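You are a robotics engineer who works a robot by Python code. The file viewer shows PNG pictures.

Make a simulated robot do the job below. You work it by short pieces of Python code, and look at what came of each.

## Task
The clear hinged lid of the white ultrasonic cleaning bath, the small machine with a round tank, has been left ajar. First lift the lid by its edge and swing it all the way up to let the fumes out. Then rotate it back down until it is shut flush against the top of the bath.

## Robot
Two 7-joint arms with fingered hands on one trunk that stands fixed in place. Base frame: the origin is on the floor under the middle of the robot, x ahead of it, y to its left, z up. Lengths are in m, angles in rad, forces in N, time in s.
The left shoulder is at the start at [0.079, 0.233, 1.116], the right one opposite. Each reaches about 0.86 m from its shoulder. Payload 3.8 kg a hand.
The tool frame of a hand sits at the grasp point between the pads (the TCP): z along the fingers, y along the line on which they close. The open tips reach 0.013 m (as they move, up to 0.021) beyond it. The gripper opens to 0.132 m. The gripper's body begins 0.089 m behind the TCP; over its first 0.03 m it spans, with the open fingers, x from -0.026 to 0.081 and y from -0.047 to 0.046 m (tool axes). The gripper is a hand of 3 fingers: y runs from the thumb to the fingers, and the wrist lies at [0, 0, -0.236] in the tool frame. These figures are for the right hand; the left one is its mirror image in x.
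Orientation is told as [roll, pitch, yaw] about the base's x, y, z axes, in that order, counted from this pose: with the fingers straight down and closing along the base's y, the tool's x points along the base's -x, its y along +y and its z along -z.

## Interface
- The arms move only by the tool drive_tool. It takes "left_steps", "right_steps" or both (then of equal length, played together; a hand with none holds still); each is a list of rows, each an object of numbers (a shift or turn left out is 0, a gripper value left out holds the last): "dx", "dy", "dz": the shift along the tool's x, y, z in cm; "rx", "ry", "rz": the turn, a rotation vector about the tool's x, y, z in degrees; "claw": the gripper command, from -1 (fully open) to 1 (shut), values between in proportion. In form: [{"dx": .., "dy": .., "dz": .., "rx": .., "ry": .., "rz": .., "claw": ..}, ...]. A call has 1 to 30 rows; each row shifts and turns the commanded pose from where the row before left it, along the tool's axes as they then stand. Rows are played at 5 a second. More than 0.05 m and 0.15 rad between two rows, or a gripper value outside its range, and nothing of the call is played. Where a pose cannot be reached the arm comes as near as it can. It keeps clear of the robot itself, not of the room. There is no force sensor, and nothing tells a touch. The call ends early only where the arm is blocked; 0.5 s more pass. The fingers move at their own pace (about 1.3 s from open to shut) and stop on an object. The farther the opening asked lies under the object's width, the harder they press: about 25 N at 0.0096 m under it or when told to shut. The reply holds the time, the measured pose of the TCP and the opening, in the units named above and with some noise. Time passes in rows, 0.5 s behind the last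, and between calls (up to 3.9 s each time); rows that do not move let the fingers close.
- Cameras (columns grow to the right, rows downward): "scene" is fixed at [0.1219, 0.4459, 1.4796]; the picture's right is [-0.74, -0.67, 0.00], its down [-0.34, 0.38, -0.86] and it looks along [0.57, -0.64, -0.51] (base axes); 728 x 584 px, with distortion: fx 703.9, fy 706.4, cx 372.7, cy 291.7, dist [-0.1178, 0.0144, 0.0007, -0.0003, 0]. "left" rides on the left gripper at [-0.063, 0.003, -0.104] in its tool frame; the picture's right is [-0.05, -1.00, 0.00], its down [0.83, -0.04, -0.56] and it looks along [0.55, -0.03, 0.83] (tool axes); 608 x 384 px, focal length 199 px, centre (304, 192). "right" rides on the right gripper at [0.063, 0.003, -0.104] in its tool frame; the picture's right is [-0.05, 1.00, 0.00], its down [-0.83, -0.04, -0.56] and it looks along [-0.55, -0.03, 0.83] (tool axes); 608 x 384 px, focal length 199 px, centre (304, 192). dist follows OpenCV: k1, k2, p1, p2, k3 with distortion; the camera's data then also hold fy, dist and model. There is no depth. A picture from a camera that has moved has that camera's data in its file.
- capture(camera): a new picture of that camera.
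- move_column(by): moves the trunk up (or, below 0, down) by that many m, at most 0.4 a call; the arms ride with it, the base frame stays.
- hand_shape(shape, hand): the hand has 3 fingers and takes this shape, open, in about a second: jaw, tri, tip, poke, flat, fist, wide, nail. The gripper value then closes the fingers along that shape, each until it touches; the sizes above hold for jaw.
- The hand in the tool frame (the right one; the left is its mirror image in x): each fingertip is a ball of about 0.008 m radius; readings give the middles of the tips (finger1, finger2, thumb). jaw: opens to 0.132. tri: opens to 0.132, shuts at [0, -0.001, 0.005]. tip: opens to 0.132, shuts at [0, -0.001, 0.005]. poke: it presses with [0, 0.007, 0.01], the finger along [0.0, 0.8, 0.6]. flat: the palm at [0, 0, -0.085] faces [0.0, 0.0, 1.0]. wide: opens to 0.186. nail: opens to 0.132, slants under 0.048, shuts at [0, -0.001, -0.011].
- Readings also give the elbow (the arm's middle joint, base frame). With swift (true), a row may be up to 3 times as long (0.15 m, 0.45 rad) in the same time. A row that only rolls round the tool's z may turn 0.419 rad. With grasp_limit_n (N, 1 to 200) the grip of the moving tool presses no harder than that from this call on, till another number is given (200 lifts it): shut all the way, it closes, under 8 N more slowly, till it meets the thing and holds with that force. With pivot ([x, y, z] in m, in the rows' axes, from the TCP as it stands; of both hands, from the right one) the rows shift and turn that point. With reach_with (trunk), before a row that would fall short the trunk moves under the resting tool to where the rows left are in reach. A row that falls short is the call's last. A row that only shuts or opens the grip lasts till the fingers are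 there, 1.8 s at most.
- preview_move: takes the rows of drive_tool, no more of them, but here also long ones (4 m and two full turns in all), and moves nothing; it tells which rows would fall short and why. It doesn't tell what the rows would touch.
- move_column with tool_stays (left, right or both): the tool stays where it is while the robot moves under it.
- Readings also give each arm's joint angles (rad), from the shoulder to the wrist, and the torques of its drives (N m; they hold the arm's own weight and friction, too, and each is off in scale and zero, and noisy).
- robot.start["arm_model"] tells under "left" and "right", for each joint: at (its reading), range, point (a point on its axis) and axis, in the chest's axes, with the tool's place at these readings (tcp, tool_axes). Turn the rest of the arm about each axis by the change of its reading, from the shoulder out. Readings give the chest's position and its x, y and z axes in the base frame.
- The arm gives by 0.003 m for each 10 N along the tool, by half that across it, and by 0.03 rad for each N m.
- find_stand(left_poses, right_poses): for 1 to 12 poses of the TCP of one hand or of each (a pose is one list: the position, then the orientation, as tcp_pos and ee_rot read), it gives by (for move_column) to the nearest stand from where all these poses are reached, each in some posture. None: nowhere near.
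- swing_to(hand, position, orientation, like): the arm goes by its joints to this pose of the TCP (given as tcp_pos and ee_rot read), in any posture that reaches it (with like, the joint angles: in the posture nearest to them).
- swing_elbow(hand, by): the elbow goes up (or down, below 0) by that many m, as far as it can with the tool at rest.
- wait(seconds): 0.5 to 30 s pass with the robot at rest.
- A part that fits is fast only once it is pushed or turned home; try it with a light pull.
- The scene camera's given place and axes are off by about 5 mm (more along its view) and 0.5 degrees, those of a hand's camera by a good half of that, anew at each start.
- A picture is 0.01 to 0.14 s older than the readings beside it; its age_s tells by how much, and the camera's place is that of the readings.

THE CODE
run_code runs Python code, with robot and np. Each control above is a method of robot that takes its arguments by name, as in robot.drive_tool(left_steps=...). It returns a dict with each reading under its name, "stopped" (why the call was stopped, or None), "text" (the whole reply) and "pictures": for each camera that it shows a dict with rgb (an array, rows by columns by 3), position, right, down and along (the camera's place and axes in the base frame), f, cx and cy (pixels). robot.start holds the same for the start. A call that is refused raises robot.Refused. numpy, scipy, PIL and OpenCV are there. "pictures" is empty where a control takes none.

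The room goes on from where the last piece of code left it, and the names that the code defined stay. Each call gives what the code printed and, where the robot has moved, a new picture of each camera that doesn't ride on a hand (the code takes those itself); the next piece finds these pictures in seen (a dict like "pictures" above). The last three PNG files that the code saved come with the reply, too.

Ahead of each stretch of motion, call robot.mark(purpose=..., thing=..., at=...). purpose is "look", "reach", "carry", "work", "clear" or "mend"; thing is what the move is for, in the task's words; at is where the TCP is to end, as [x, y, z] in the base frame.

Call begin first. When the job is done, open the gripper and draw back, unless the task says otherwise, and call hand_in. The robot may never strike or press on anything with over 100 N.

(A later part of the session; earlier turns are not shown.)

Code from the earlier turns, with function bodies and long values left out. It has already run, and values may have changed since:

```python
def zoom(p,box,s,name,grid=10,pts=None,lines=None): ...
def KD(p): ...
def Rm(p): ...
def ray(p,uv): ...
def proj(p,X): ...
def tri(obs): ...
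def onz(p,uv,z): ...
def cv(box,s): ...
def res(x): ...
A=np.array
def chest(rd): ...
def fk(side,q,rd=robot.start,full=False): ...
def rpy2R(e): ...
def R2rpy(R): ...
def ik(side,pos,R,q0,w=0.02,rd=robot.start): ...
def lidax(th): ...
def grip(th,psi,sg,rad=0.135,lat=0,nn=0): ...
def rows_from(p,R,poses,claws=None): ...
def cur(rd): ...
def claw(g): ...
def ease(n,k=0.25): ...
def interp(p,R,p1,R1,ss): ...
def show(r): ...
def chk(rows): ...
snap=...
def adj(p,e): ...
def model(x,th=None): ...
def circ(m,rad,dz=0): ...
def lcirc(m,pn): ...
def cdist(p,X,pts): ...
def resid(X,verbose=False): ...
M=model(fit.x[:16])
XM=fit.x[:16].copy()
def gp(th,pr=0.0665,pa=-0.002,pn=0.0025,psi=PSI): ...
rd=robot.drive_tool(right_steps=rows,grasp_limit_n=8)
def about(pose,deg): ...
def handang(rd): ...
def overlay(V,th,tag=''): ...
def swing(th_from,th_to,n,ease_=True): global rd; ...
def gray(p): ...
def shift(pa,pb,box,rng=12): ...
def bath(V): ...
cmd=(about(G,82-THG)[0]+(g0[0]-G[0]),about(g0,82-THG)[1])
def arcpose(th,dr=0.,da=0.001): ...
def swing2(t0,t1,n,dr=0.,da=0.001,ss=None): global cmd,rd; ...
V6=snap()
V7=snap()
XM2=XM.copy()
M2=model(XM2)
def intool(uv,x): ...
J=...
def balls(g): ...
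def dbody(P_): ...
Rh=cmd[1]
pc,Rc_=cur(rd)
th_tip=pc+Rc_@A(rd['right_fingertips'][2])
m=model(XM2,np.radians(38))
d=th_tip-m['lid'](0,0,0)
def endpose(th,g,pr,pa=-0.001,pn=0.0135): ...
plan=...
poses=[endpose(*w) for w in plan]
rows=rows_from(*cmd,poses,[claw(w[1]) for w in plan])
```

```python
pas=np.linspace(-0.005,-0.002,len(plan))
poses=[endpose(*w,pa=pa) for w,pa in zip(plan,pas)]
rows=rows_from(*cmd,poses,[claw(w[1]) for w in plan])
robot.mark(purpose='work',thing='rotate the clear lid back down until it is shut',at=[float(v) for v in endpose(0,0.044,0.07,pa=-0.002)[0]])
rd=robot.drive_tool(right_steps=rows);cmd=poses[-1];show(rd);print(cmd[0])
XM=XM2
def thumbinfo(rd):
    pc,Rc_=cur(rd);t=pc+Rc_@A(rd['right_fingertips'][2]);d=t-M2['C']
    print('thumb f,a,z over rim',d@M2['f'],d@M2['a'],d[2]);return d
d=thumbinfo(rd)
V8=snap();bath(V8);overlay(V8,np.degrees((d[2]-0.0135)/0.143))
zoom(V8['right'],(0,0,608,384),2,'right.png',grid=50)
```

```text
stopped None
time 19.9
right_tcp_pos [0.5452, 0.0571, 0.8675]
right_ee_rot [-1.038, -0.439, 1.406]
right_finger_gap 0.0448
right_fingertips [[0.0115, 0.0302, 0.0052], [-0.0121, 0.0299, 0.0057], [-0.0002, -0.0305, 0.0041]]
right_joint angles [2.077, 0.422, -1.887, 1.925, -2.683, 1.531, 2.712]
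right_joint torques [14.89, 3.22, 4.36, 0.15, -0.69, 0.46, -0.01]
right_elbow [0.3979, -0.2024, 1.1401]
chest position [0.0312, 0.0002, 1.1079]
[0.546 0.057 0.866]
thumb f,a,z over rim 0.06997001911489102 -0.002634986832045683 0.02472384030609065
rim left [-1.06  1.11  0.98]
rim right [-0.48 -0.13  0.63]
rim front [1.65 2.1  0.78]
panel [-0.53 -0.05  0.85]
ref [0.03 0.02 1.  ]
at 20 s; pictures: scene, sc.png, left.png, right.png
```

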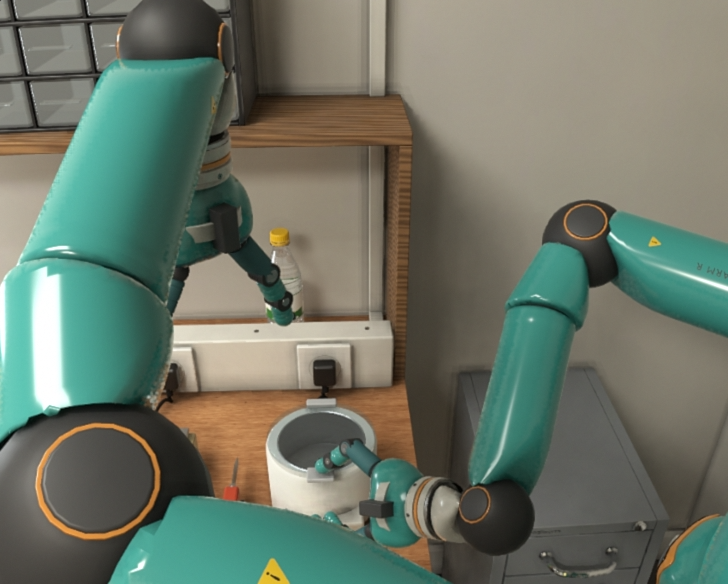

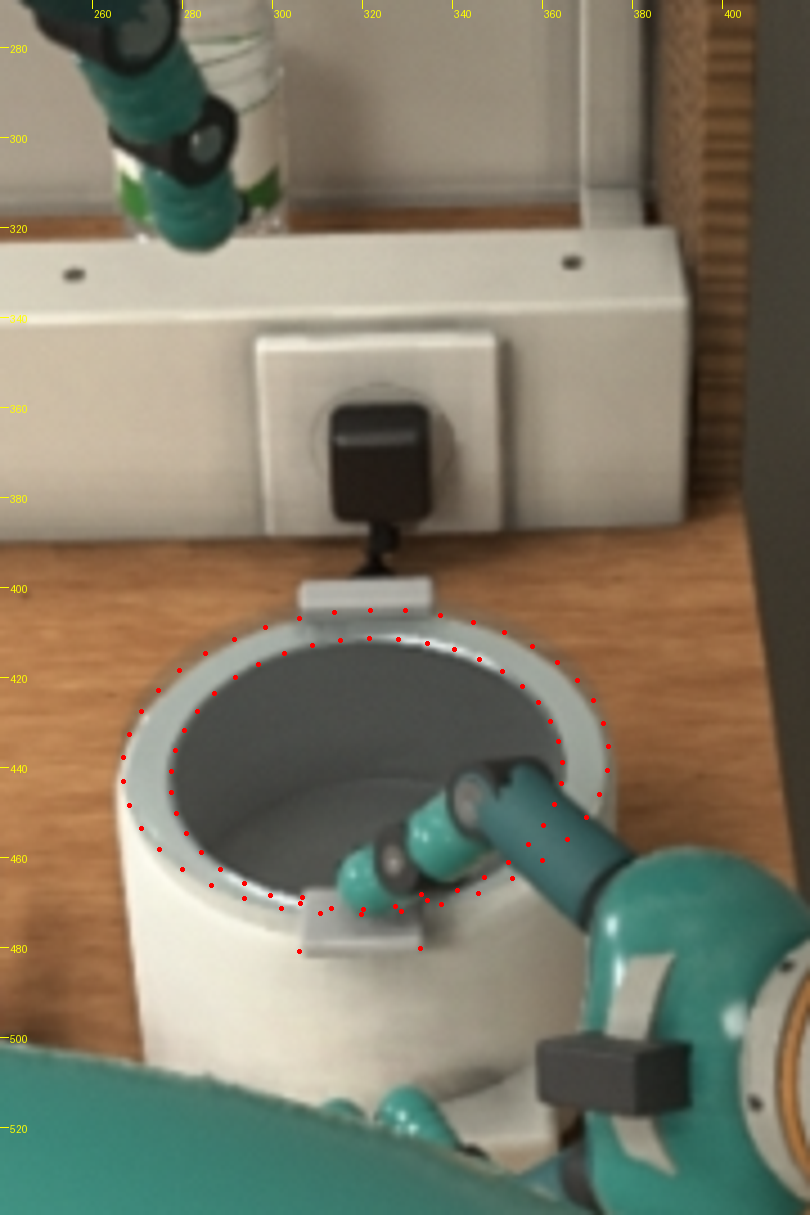

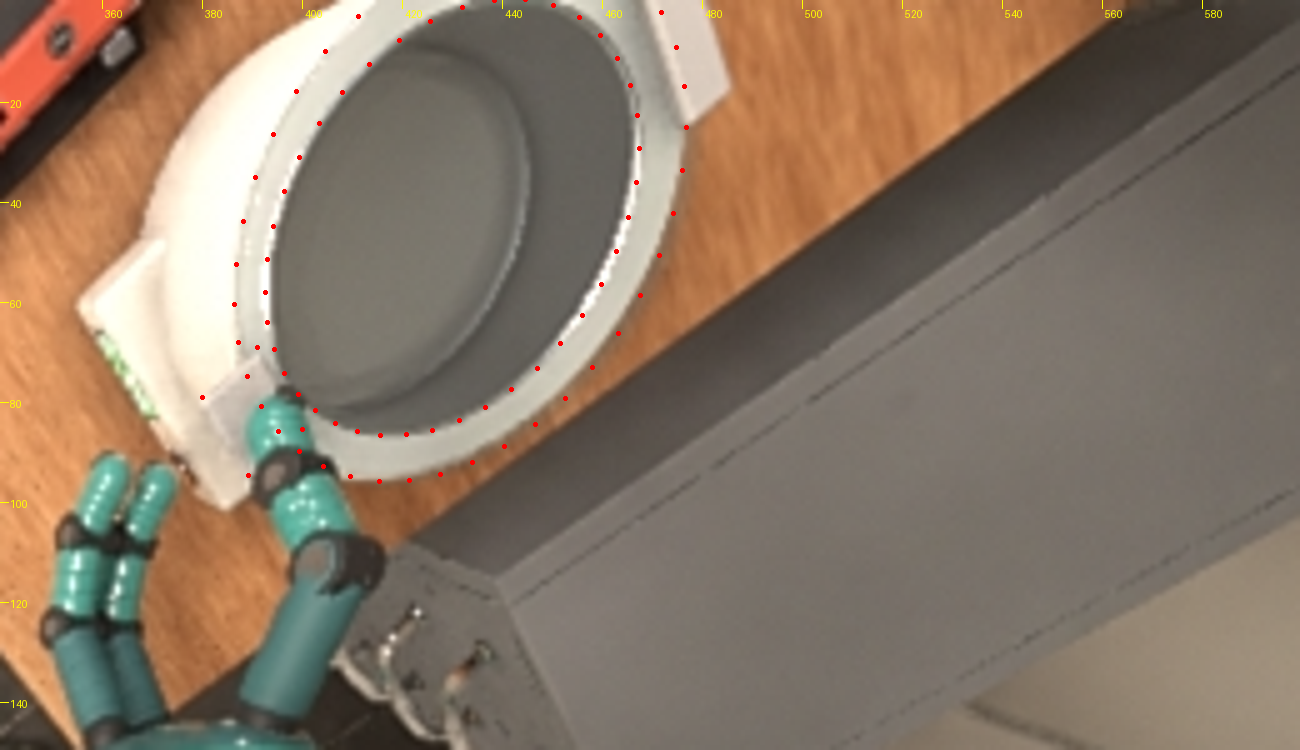

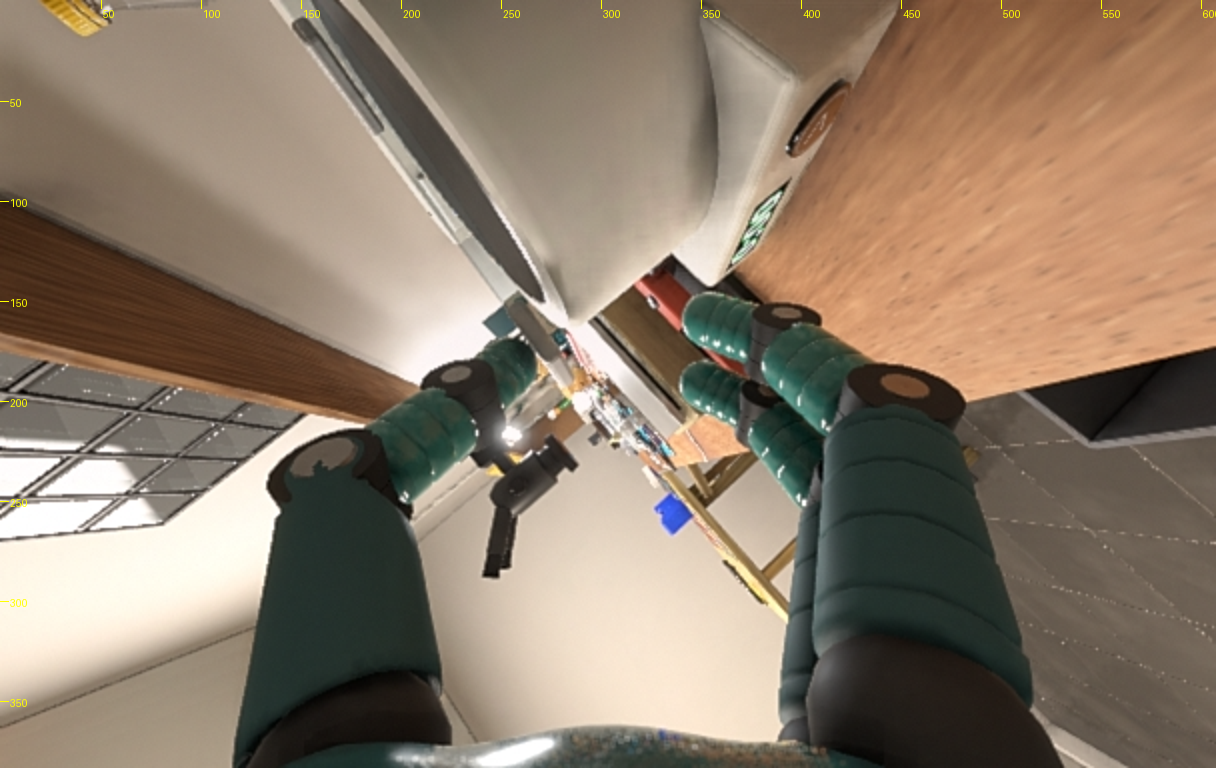

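```python
zoom(V8['right'],(200,80,320,210),8,'before.png',grid=10)
poses=[(cmd[0]+A([0,0,-dz])-M2['f']*df,Rh) for dz,df in [(0.005,0.0005),(0.009,0.001),(0.0115,0.001),(0.013,0.001)]]
rows=rows_from(*cmd,poses)
rd=robot.drive_tool(right_steps=rows);cmd=poses[-1];show(rd);print(cmd[0]);d=thumbinfo(rd)
V9=snap();bath(V9)
zoom(V9['right'],(200,80,320,210),8,'right.png',grid=10)
zoom(V9['scene'],(255,385,390,520),7,'sc.png',grid=10)
```

```text
stopped None
time 21.2
right_tcp_pos [0.5449, 0.0556, 0.8557]
right_ee_rot [-1.043, -0.438, 1.411]
right_finger_gap 0.0445
right_fingertips [[0.0115, 0.0302, 0.0052], [-0.0121, 0.0299, 0.0057], [0.0005, -0.0321, 0.0037]]
right_joint angles [2.084, 0.424, -1.887, 1.932, -2.695, 1.546, 2.714]
right_joint torques [13.5, 3.42, 3.58, 0.31, -0.14, 0.24, 0.12]
right_elbow [0.4022, -0.1983, 1.129]
chest position [0.0335, 0.0, 1.0994]
[0.547 0.056 0.853]
thumb f,a,z over rim 0.06807507858284202 -0.004665587147074064 0.01415712806286984
rim left [-1.11  1.11  0.97]
rim right [-0.54  2.81  0.66]
rim front [-12.    -4.     0.72]
panel [-1.72  0.25  0.91]
ref [0.02 0.03 1.  ]
at 21 s; pictures: scene, before.png, right.png, sc.png
```

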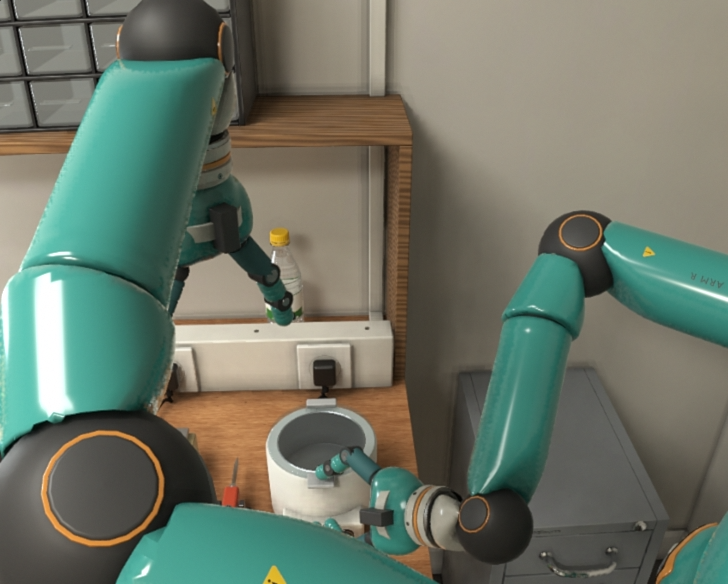

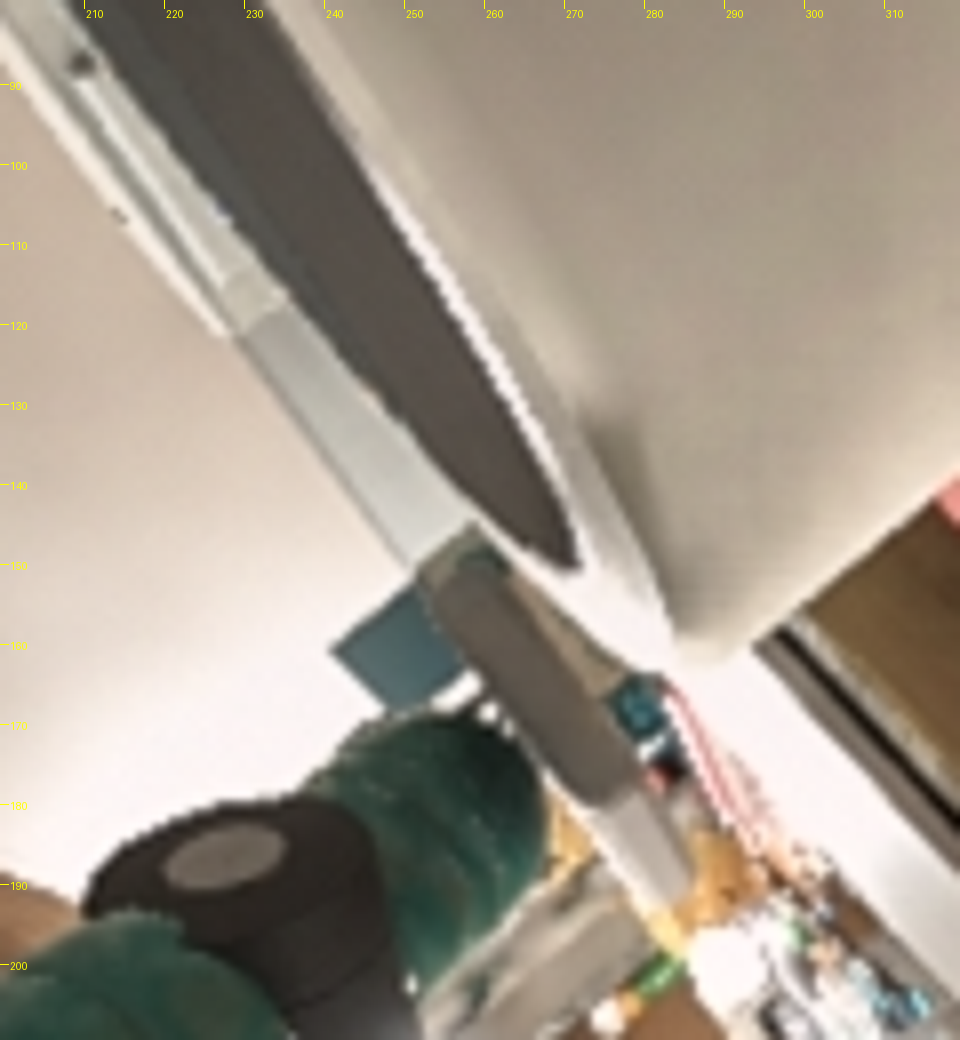

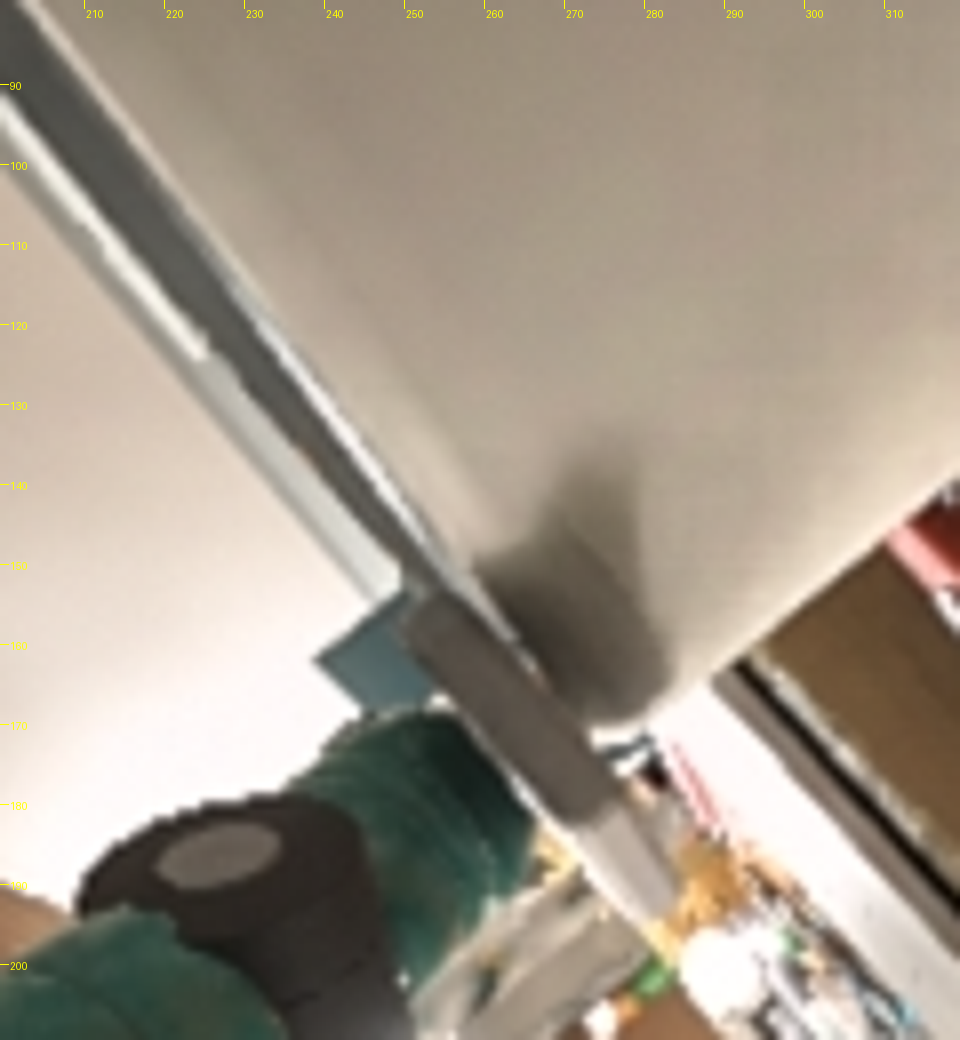

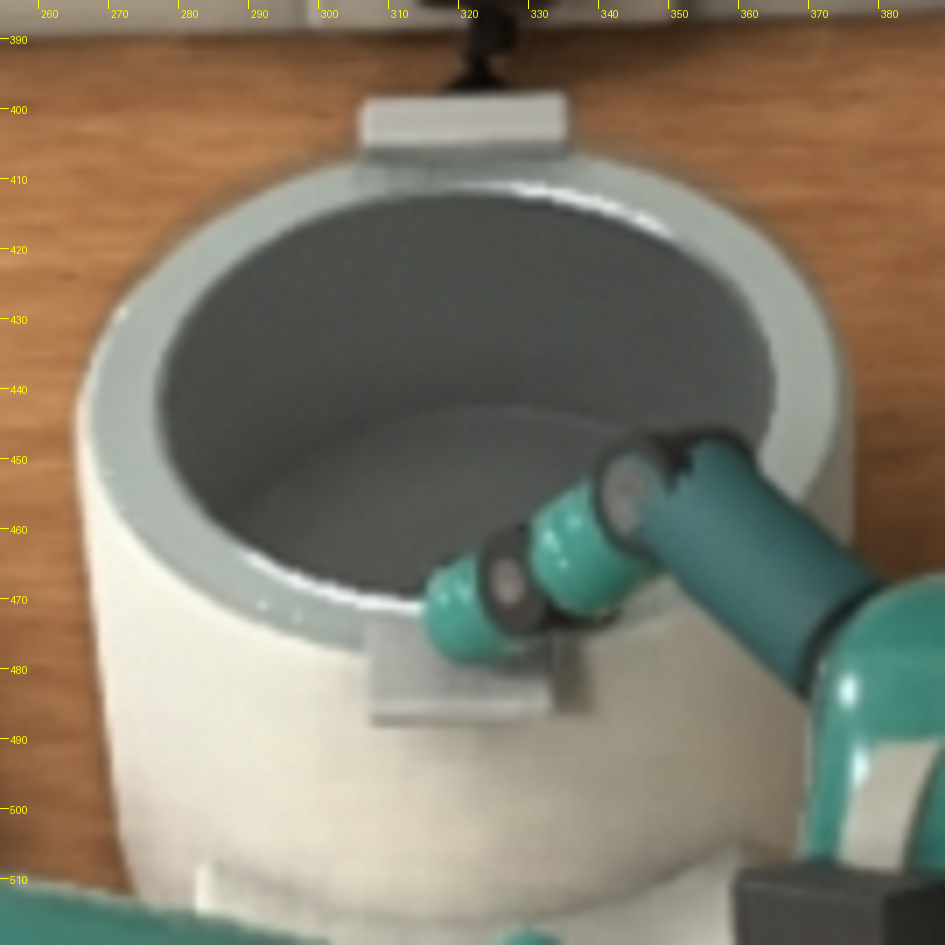

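```python
pe=cmd[0]-0.10*Rh[:,2]+A([0,0,0.025])+0.01*M2['f']
ss=ease(8)
poses=[(cmd[0]+(pe-cmd[0])*s+A([0,0,0.004])*(1-s),Rh) for s in ss]
gs=[0.044+(0.132-0.044)*s for s in ss]
print([round(min(dbody(p+R@b)-r for b,r in balls(g)),3) for (p,R),g in zip(poses,gs)],pe)
rows=rows_from(*cmd,poses,[max(-1,claw(g)) for g in gs])
pv=robot.preview_move(right_steps=rows);print(chk(rows),pv['text'])
assert 'every row' in pv['text']
robot.mark(purpose='clear',thing='the shut lid of the bath',at=[float(v) for v in pe])
rd=robot.drive_tool(right_steps=rows);cmd=poses[-1];show(rd)
V10=snap();bath(V10)
print('tab vs pressed',shift(V9['scene'],V10['scene'],(302,480,326,492),5),'lid edge',shift(V9['scene'],V10['scene'],(268,450,306,482),5))
overlay(V10,0)
zoom(V10['scene'],(255,385,390,545),6,'sc.png',grid=10)
zoom(V10['right'],(150,0,450,200),4,'right.png',grid=20)
```

```text
[np.float64(0.026), np.float64(0.037), np.float64(0.052), np.float64(0.067), np.float64(0.082), np.float64(0.098), np.float64(0.112), np.float64(0.119)] [0.451 0.056 0.924]
(np.float64(1.8222058099739078), np.float64(0.0)) every row is in reach
right fingertips at the last pose, as now bent (base frame): [[0.44, 0.059, 0.893], [0.444, 0.08, 0.903], [0.468, 0.042, 0.947]]
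stopped None
time 23.3
right_tcp_pos [0.4501, 0.0572, 0.924]
right_ee_rot [-1.038, -0.438, 1.407]
right_finger_gap 0.1272
right_fingertips [[0.012, 0.0719, 0.0051], [-0.0125, 0.0723, 0.0052], [-0.0009, -0.0758, 0.0048]]
right_joint angles [2.19, 0.393, -1.731, 2.229, -2.501, 1.847, 2.793]
right_joint torques [12.92, 3.08, 4.05, 0.64, -0.68, 0.75, 0.09]
right_elbow [0.3943, -0.1798, 1.1667]
chest position [0.0329, 0.0011, 1.1005]
rim left [-1.1   1.07  0.97]
rim right [-0.8   1.53  0.98]
rim front [-0.02  1.03  0.95]
panel [-0.15  1.45  0.99]
ref [0.03 0.04 1.  ]
tab vs pressed [-5.    0.    0.85] lid edge [ 0.1  -0.04  1.  ]
at 23 s; pictures: scene, left.png, sc.png, right.png
```

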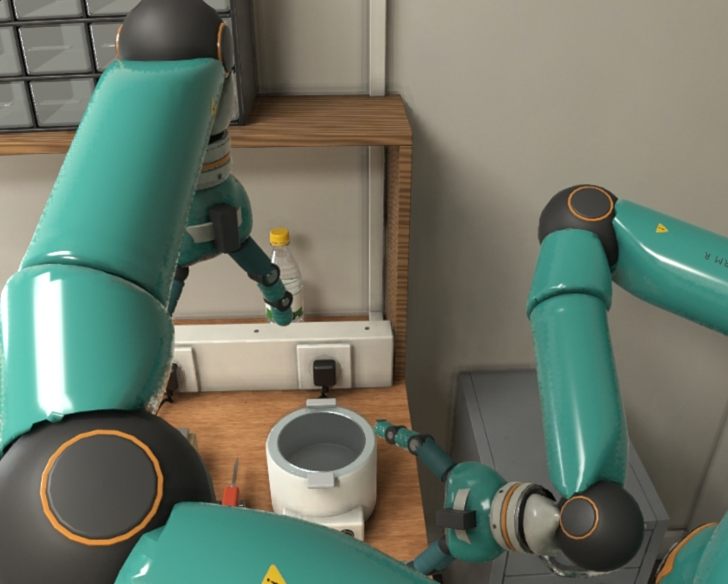

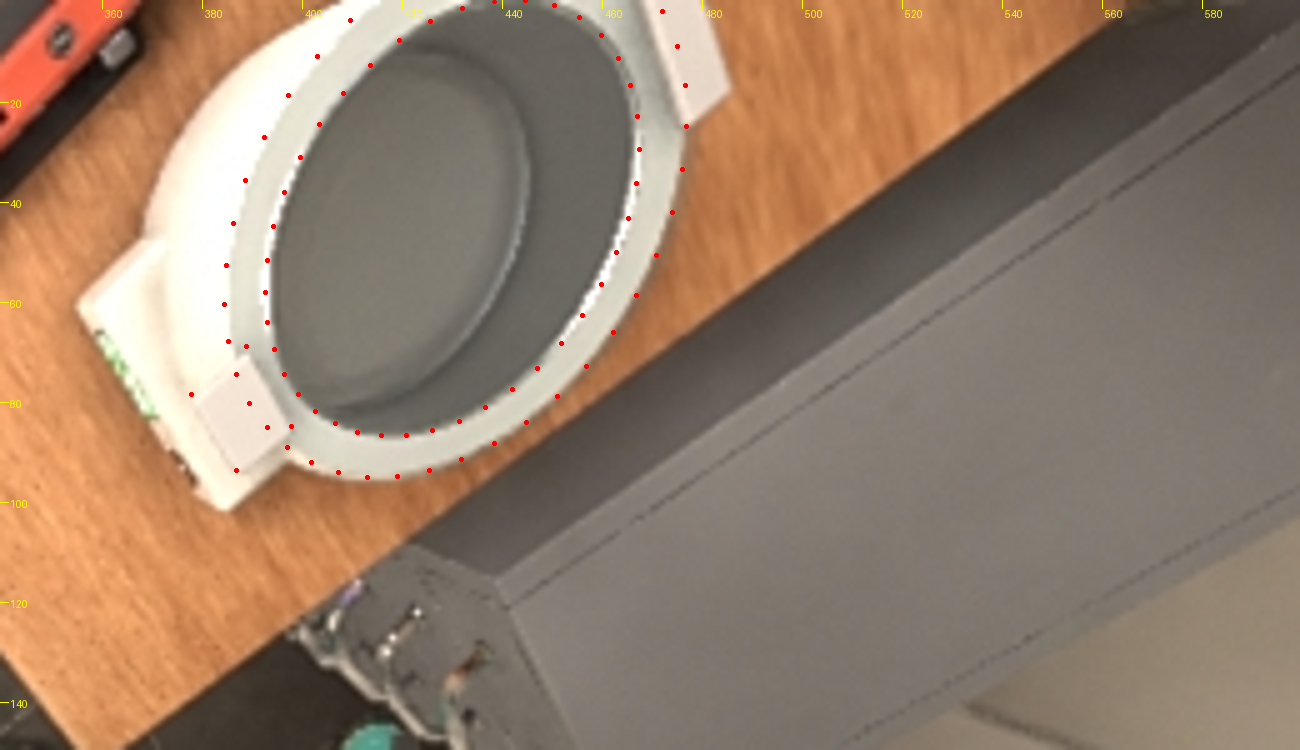

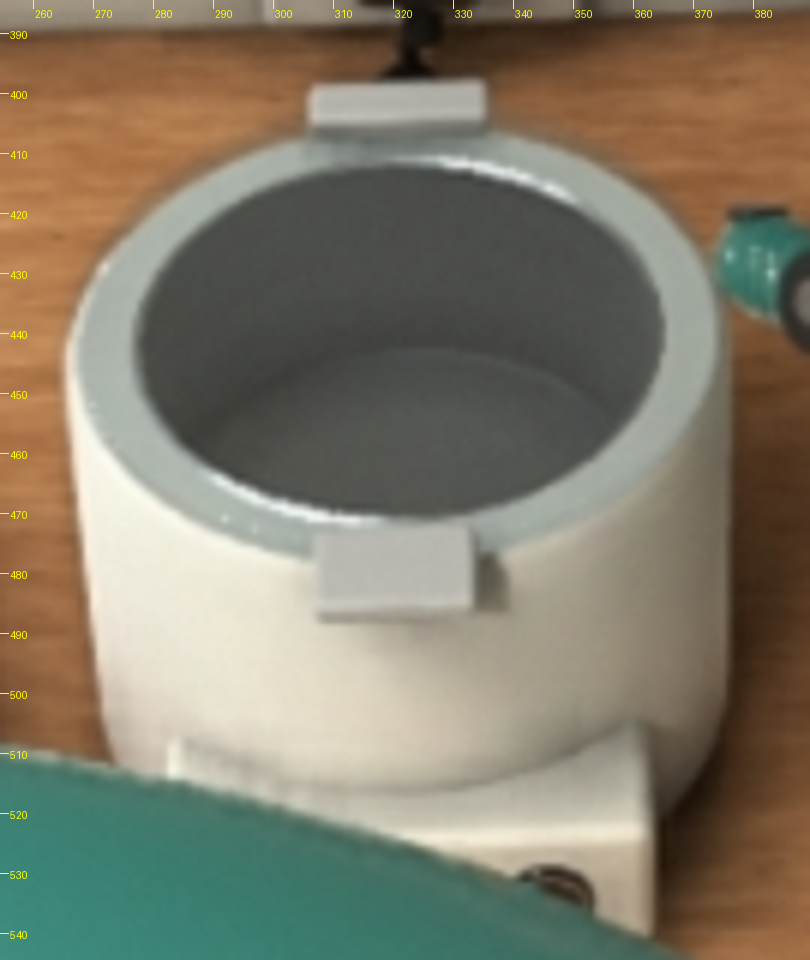

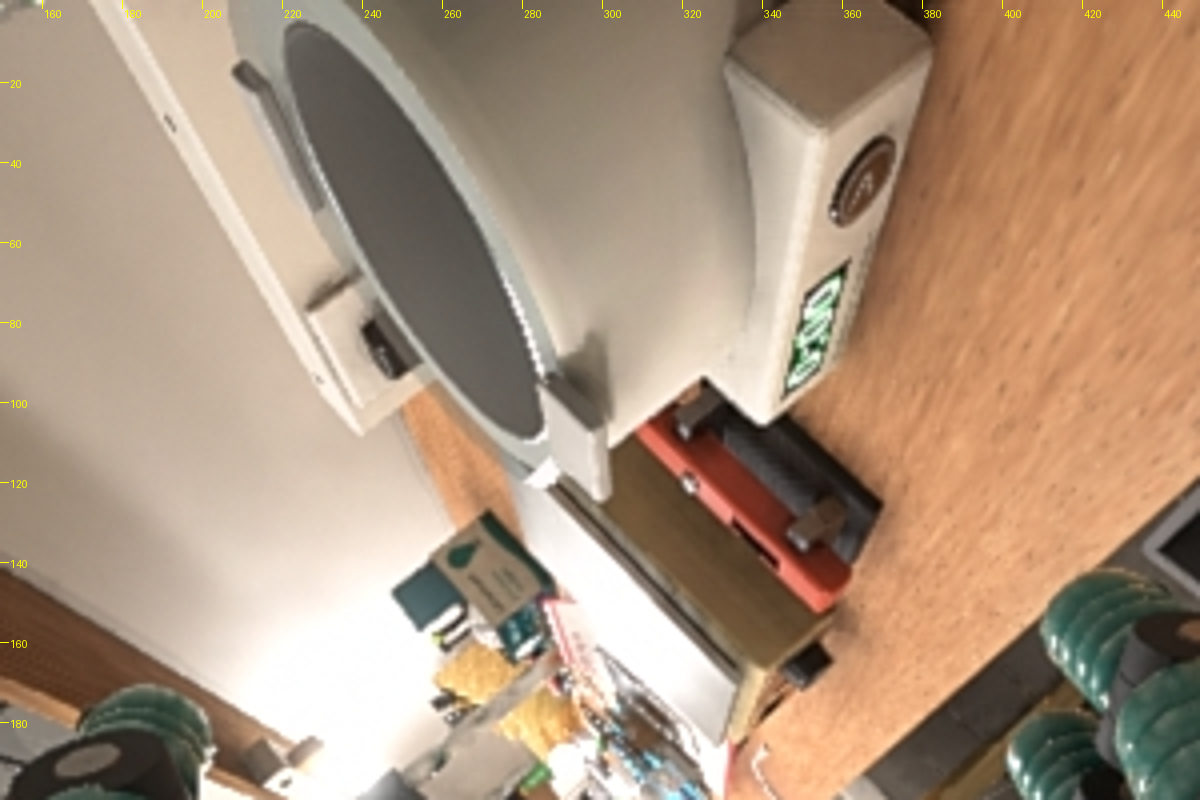

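Request:
hand_in()

```text
Handed in.
```

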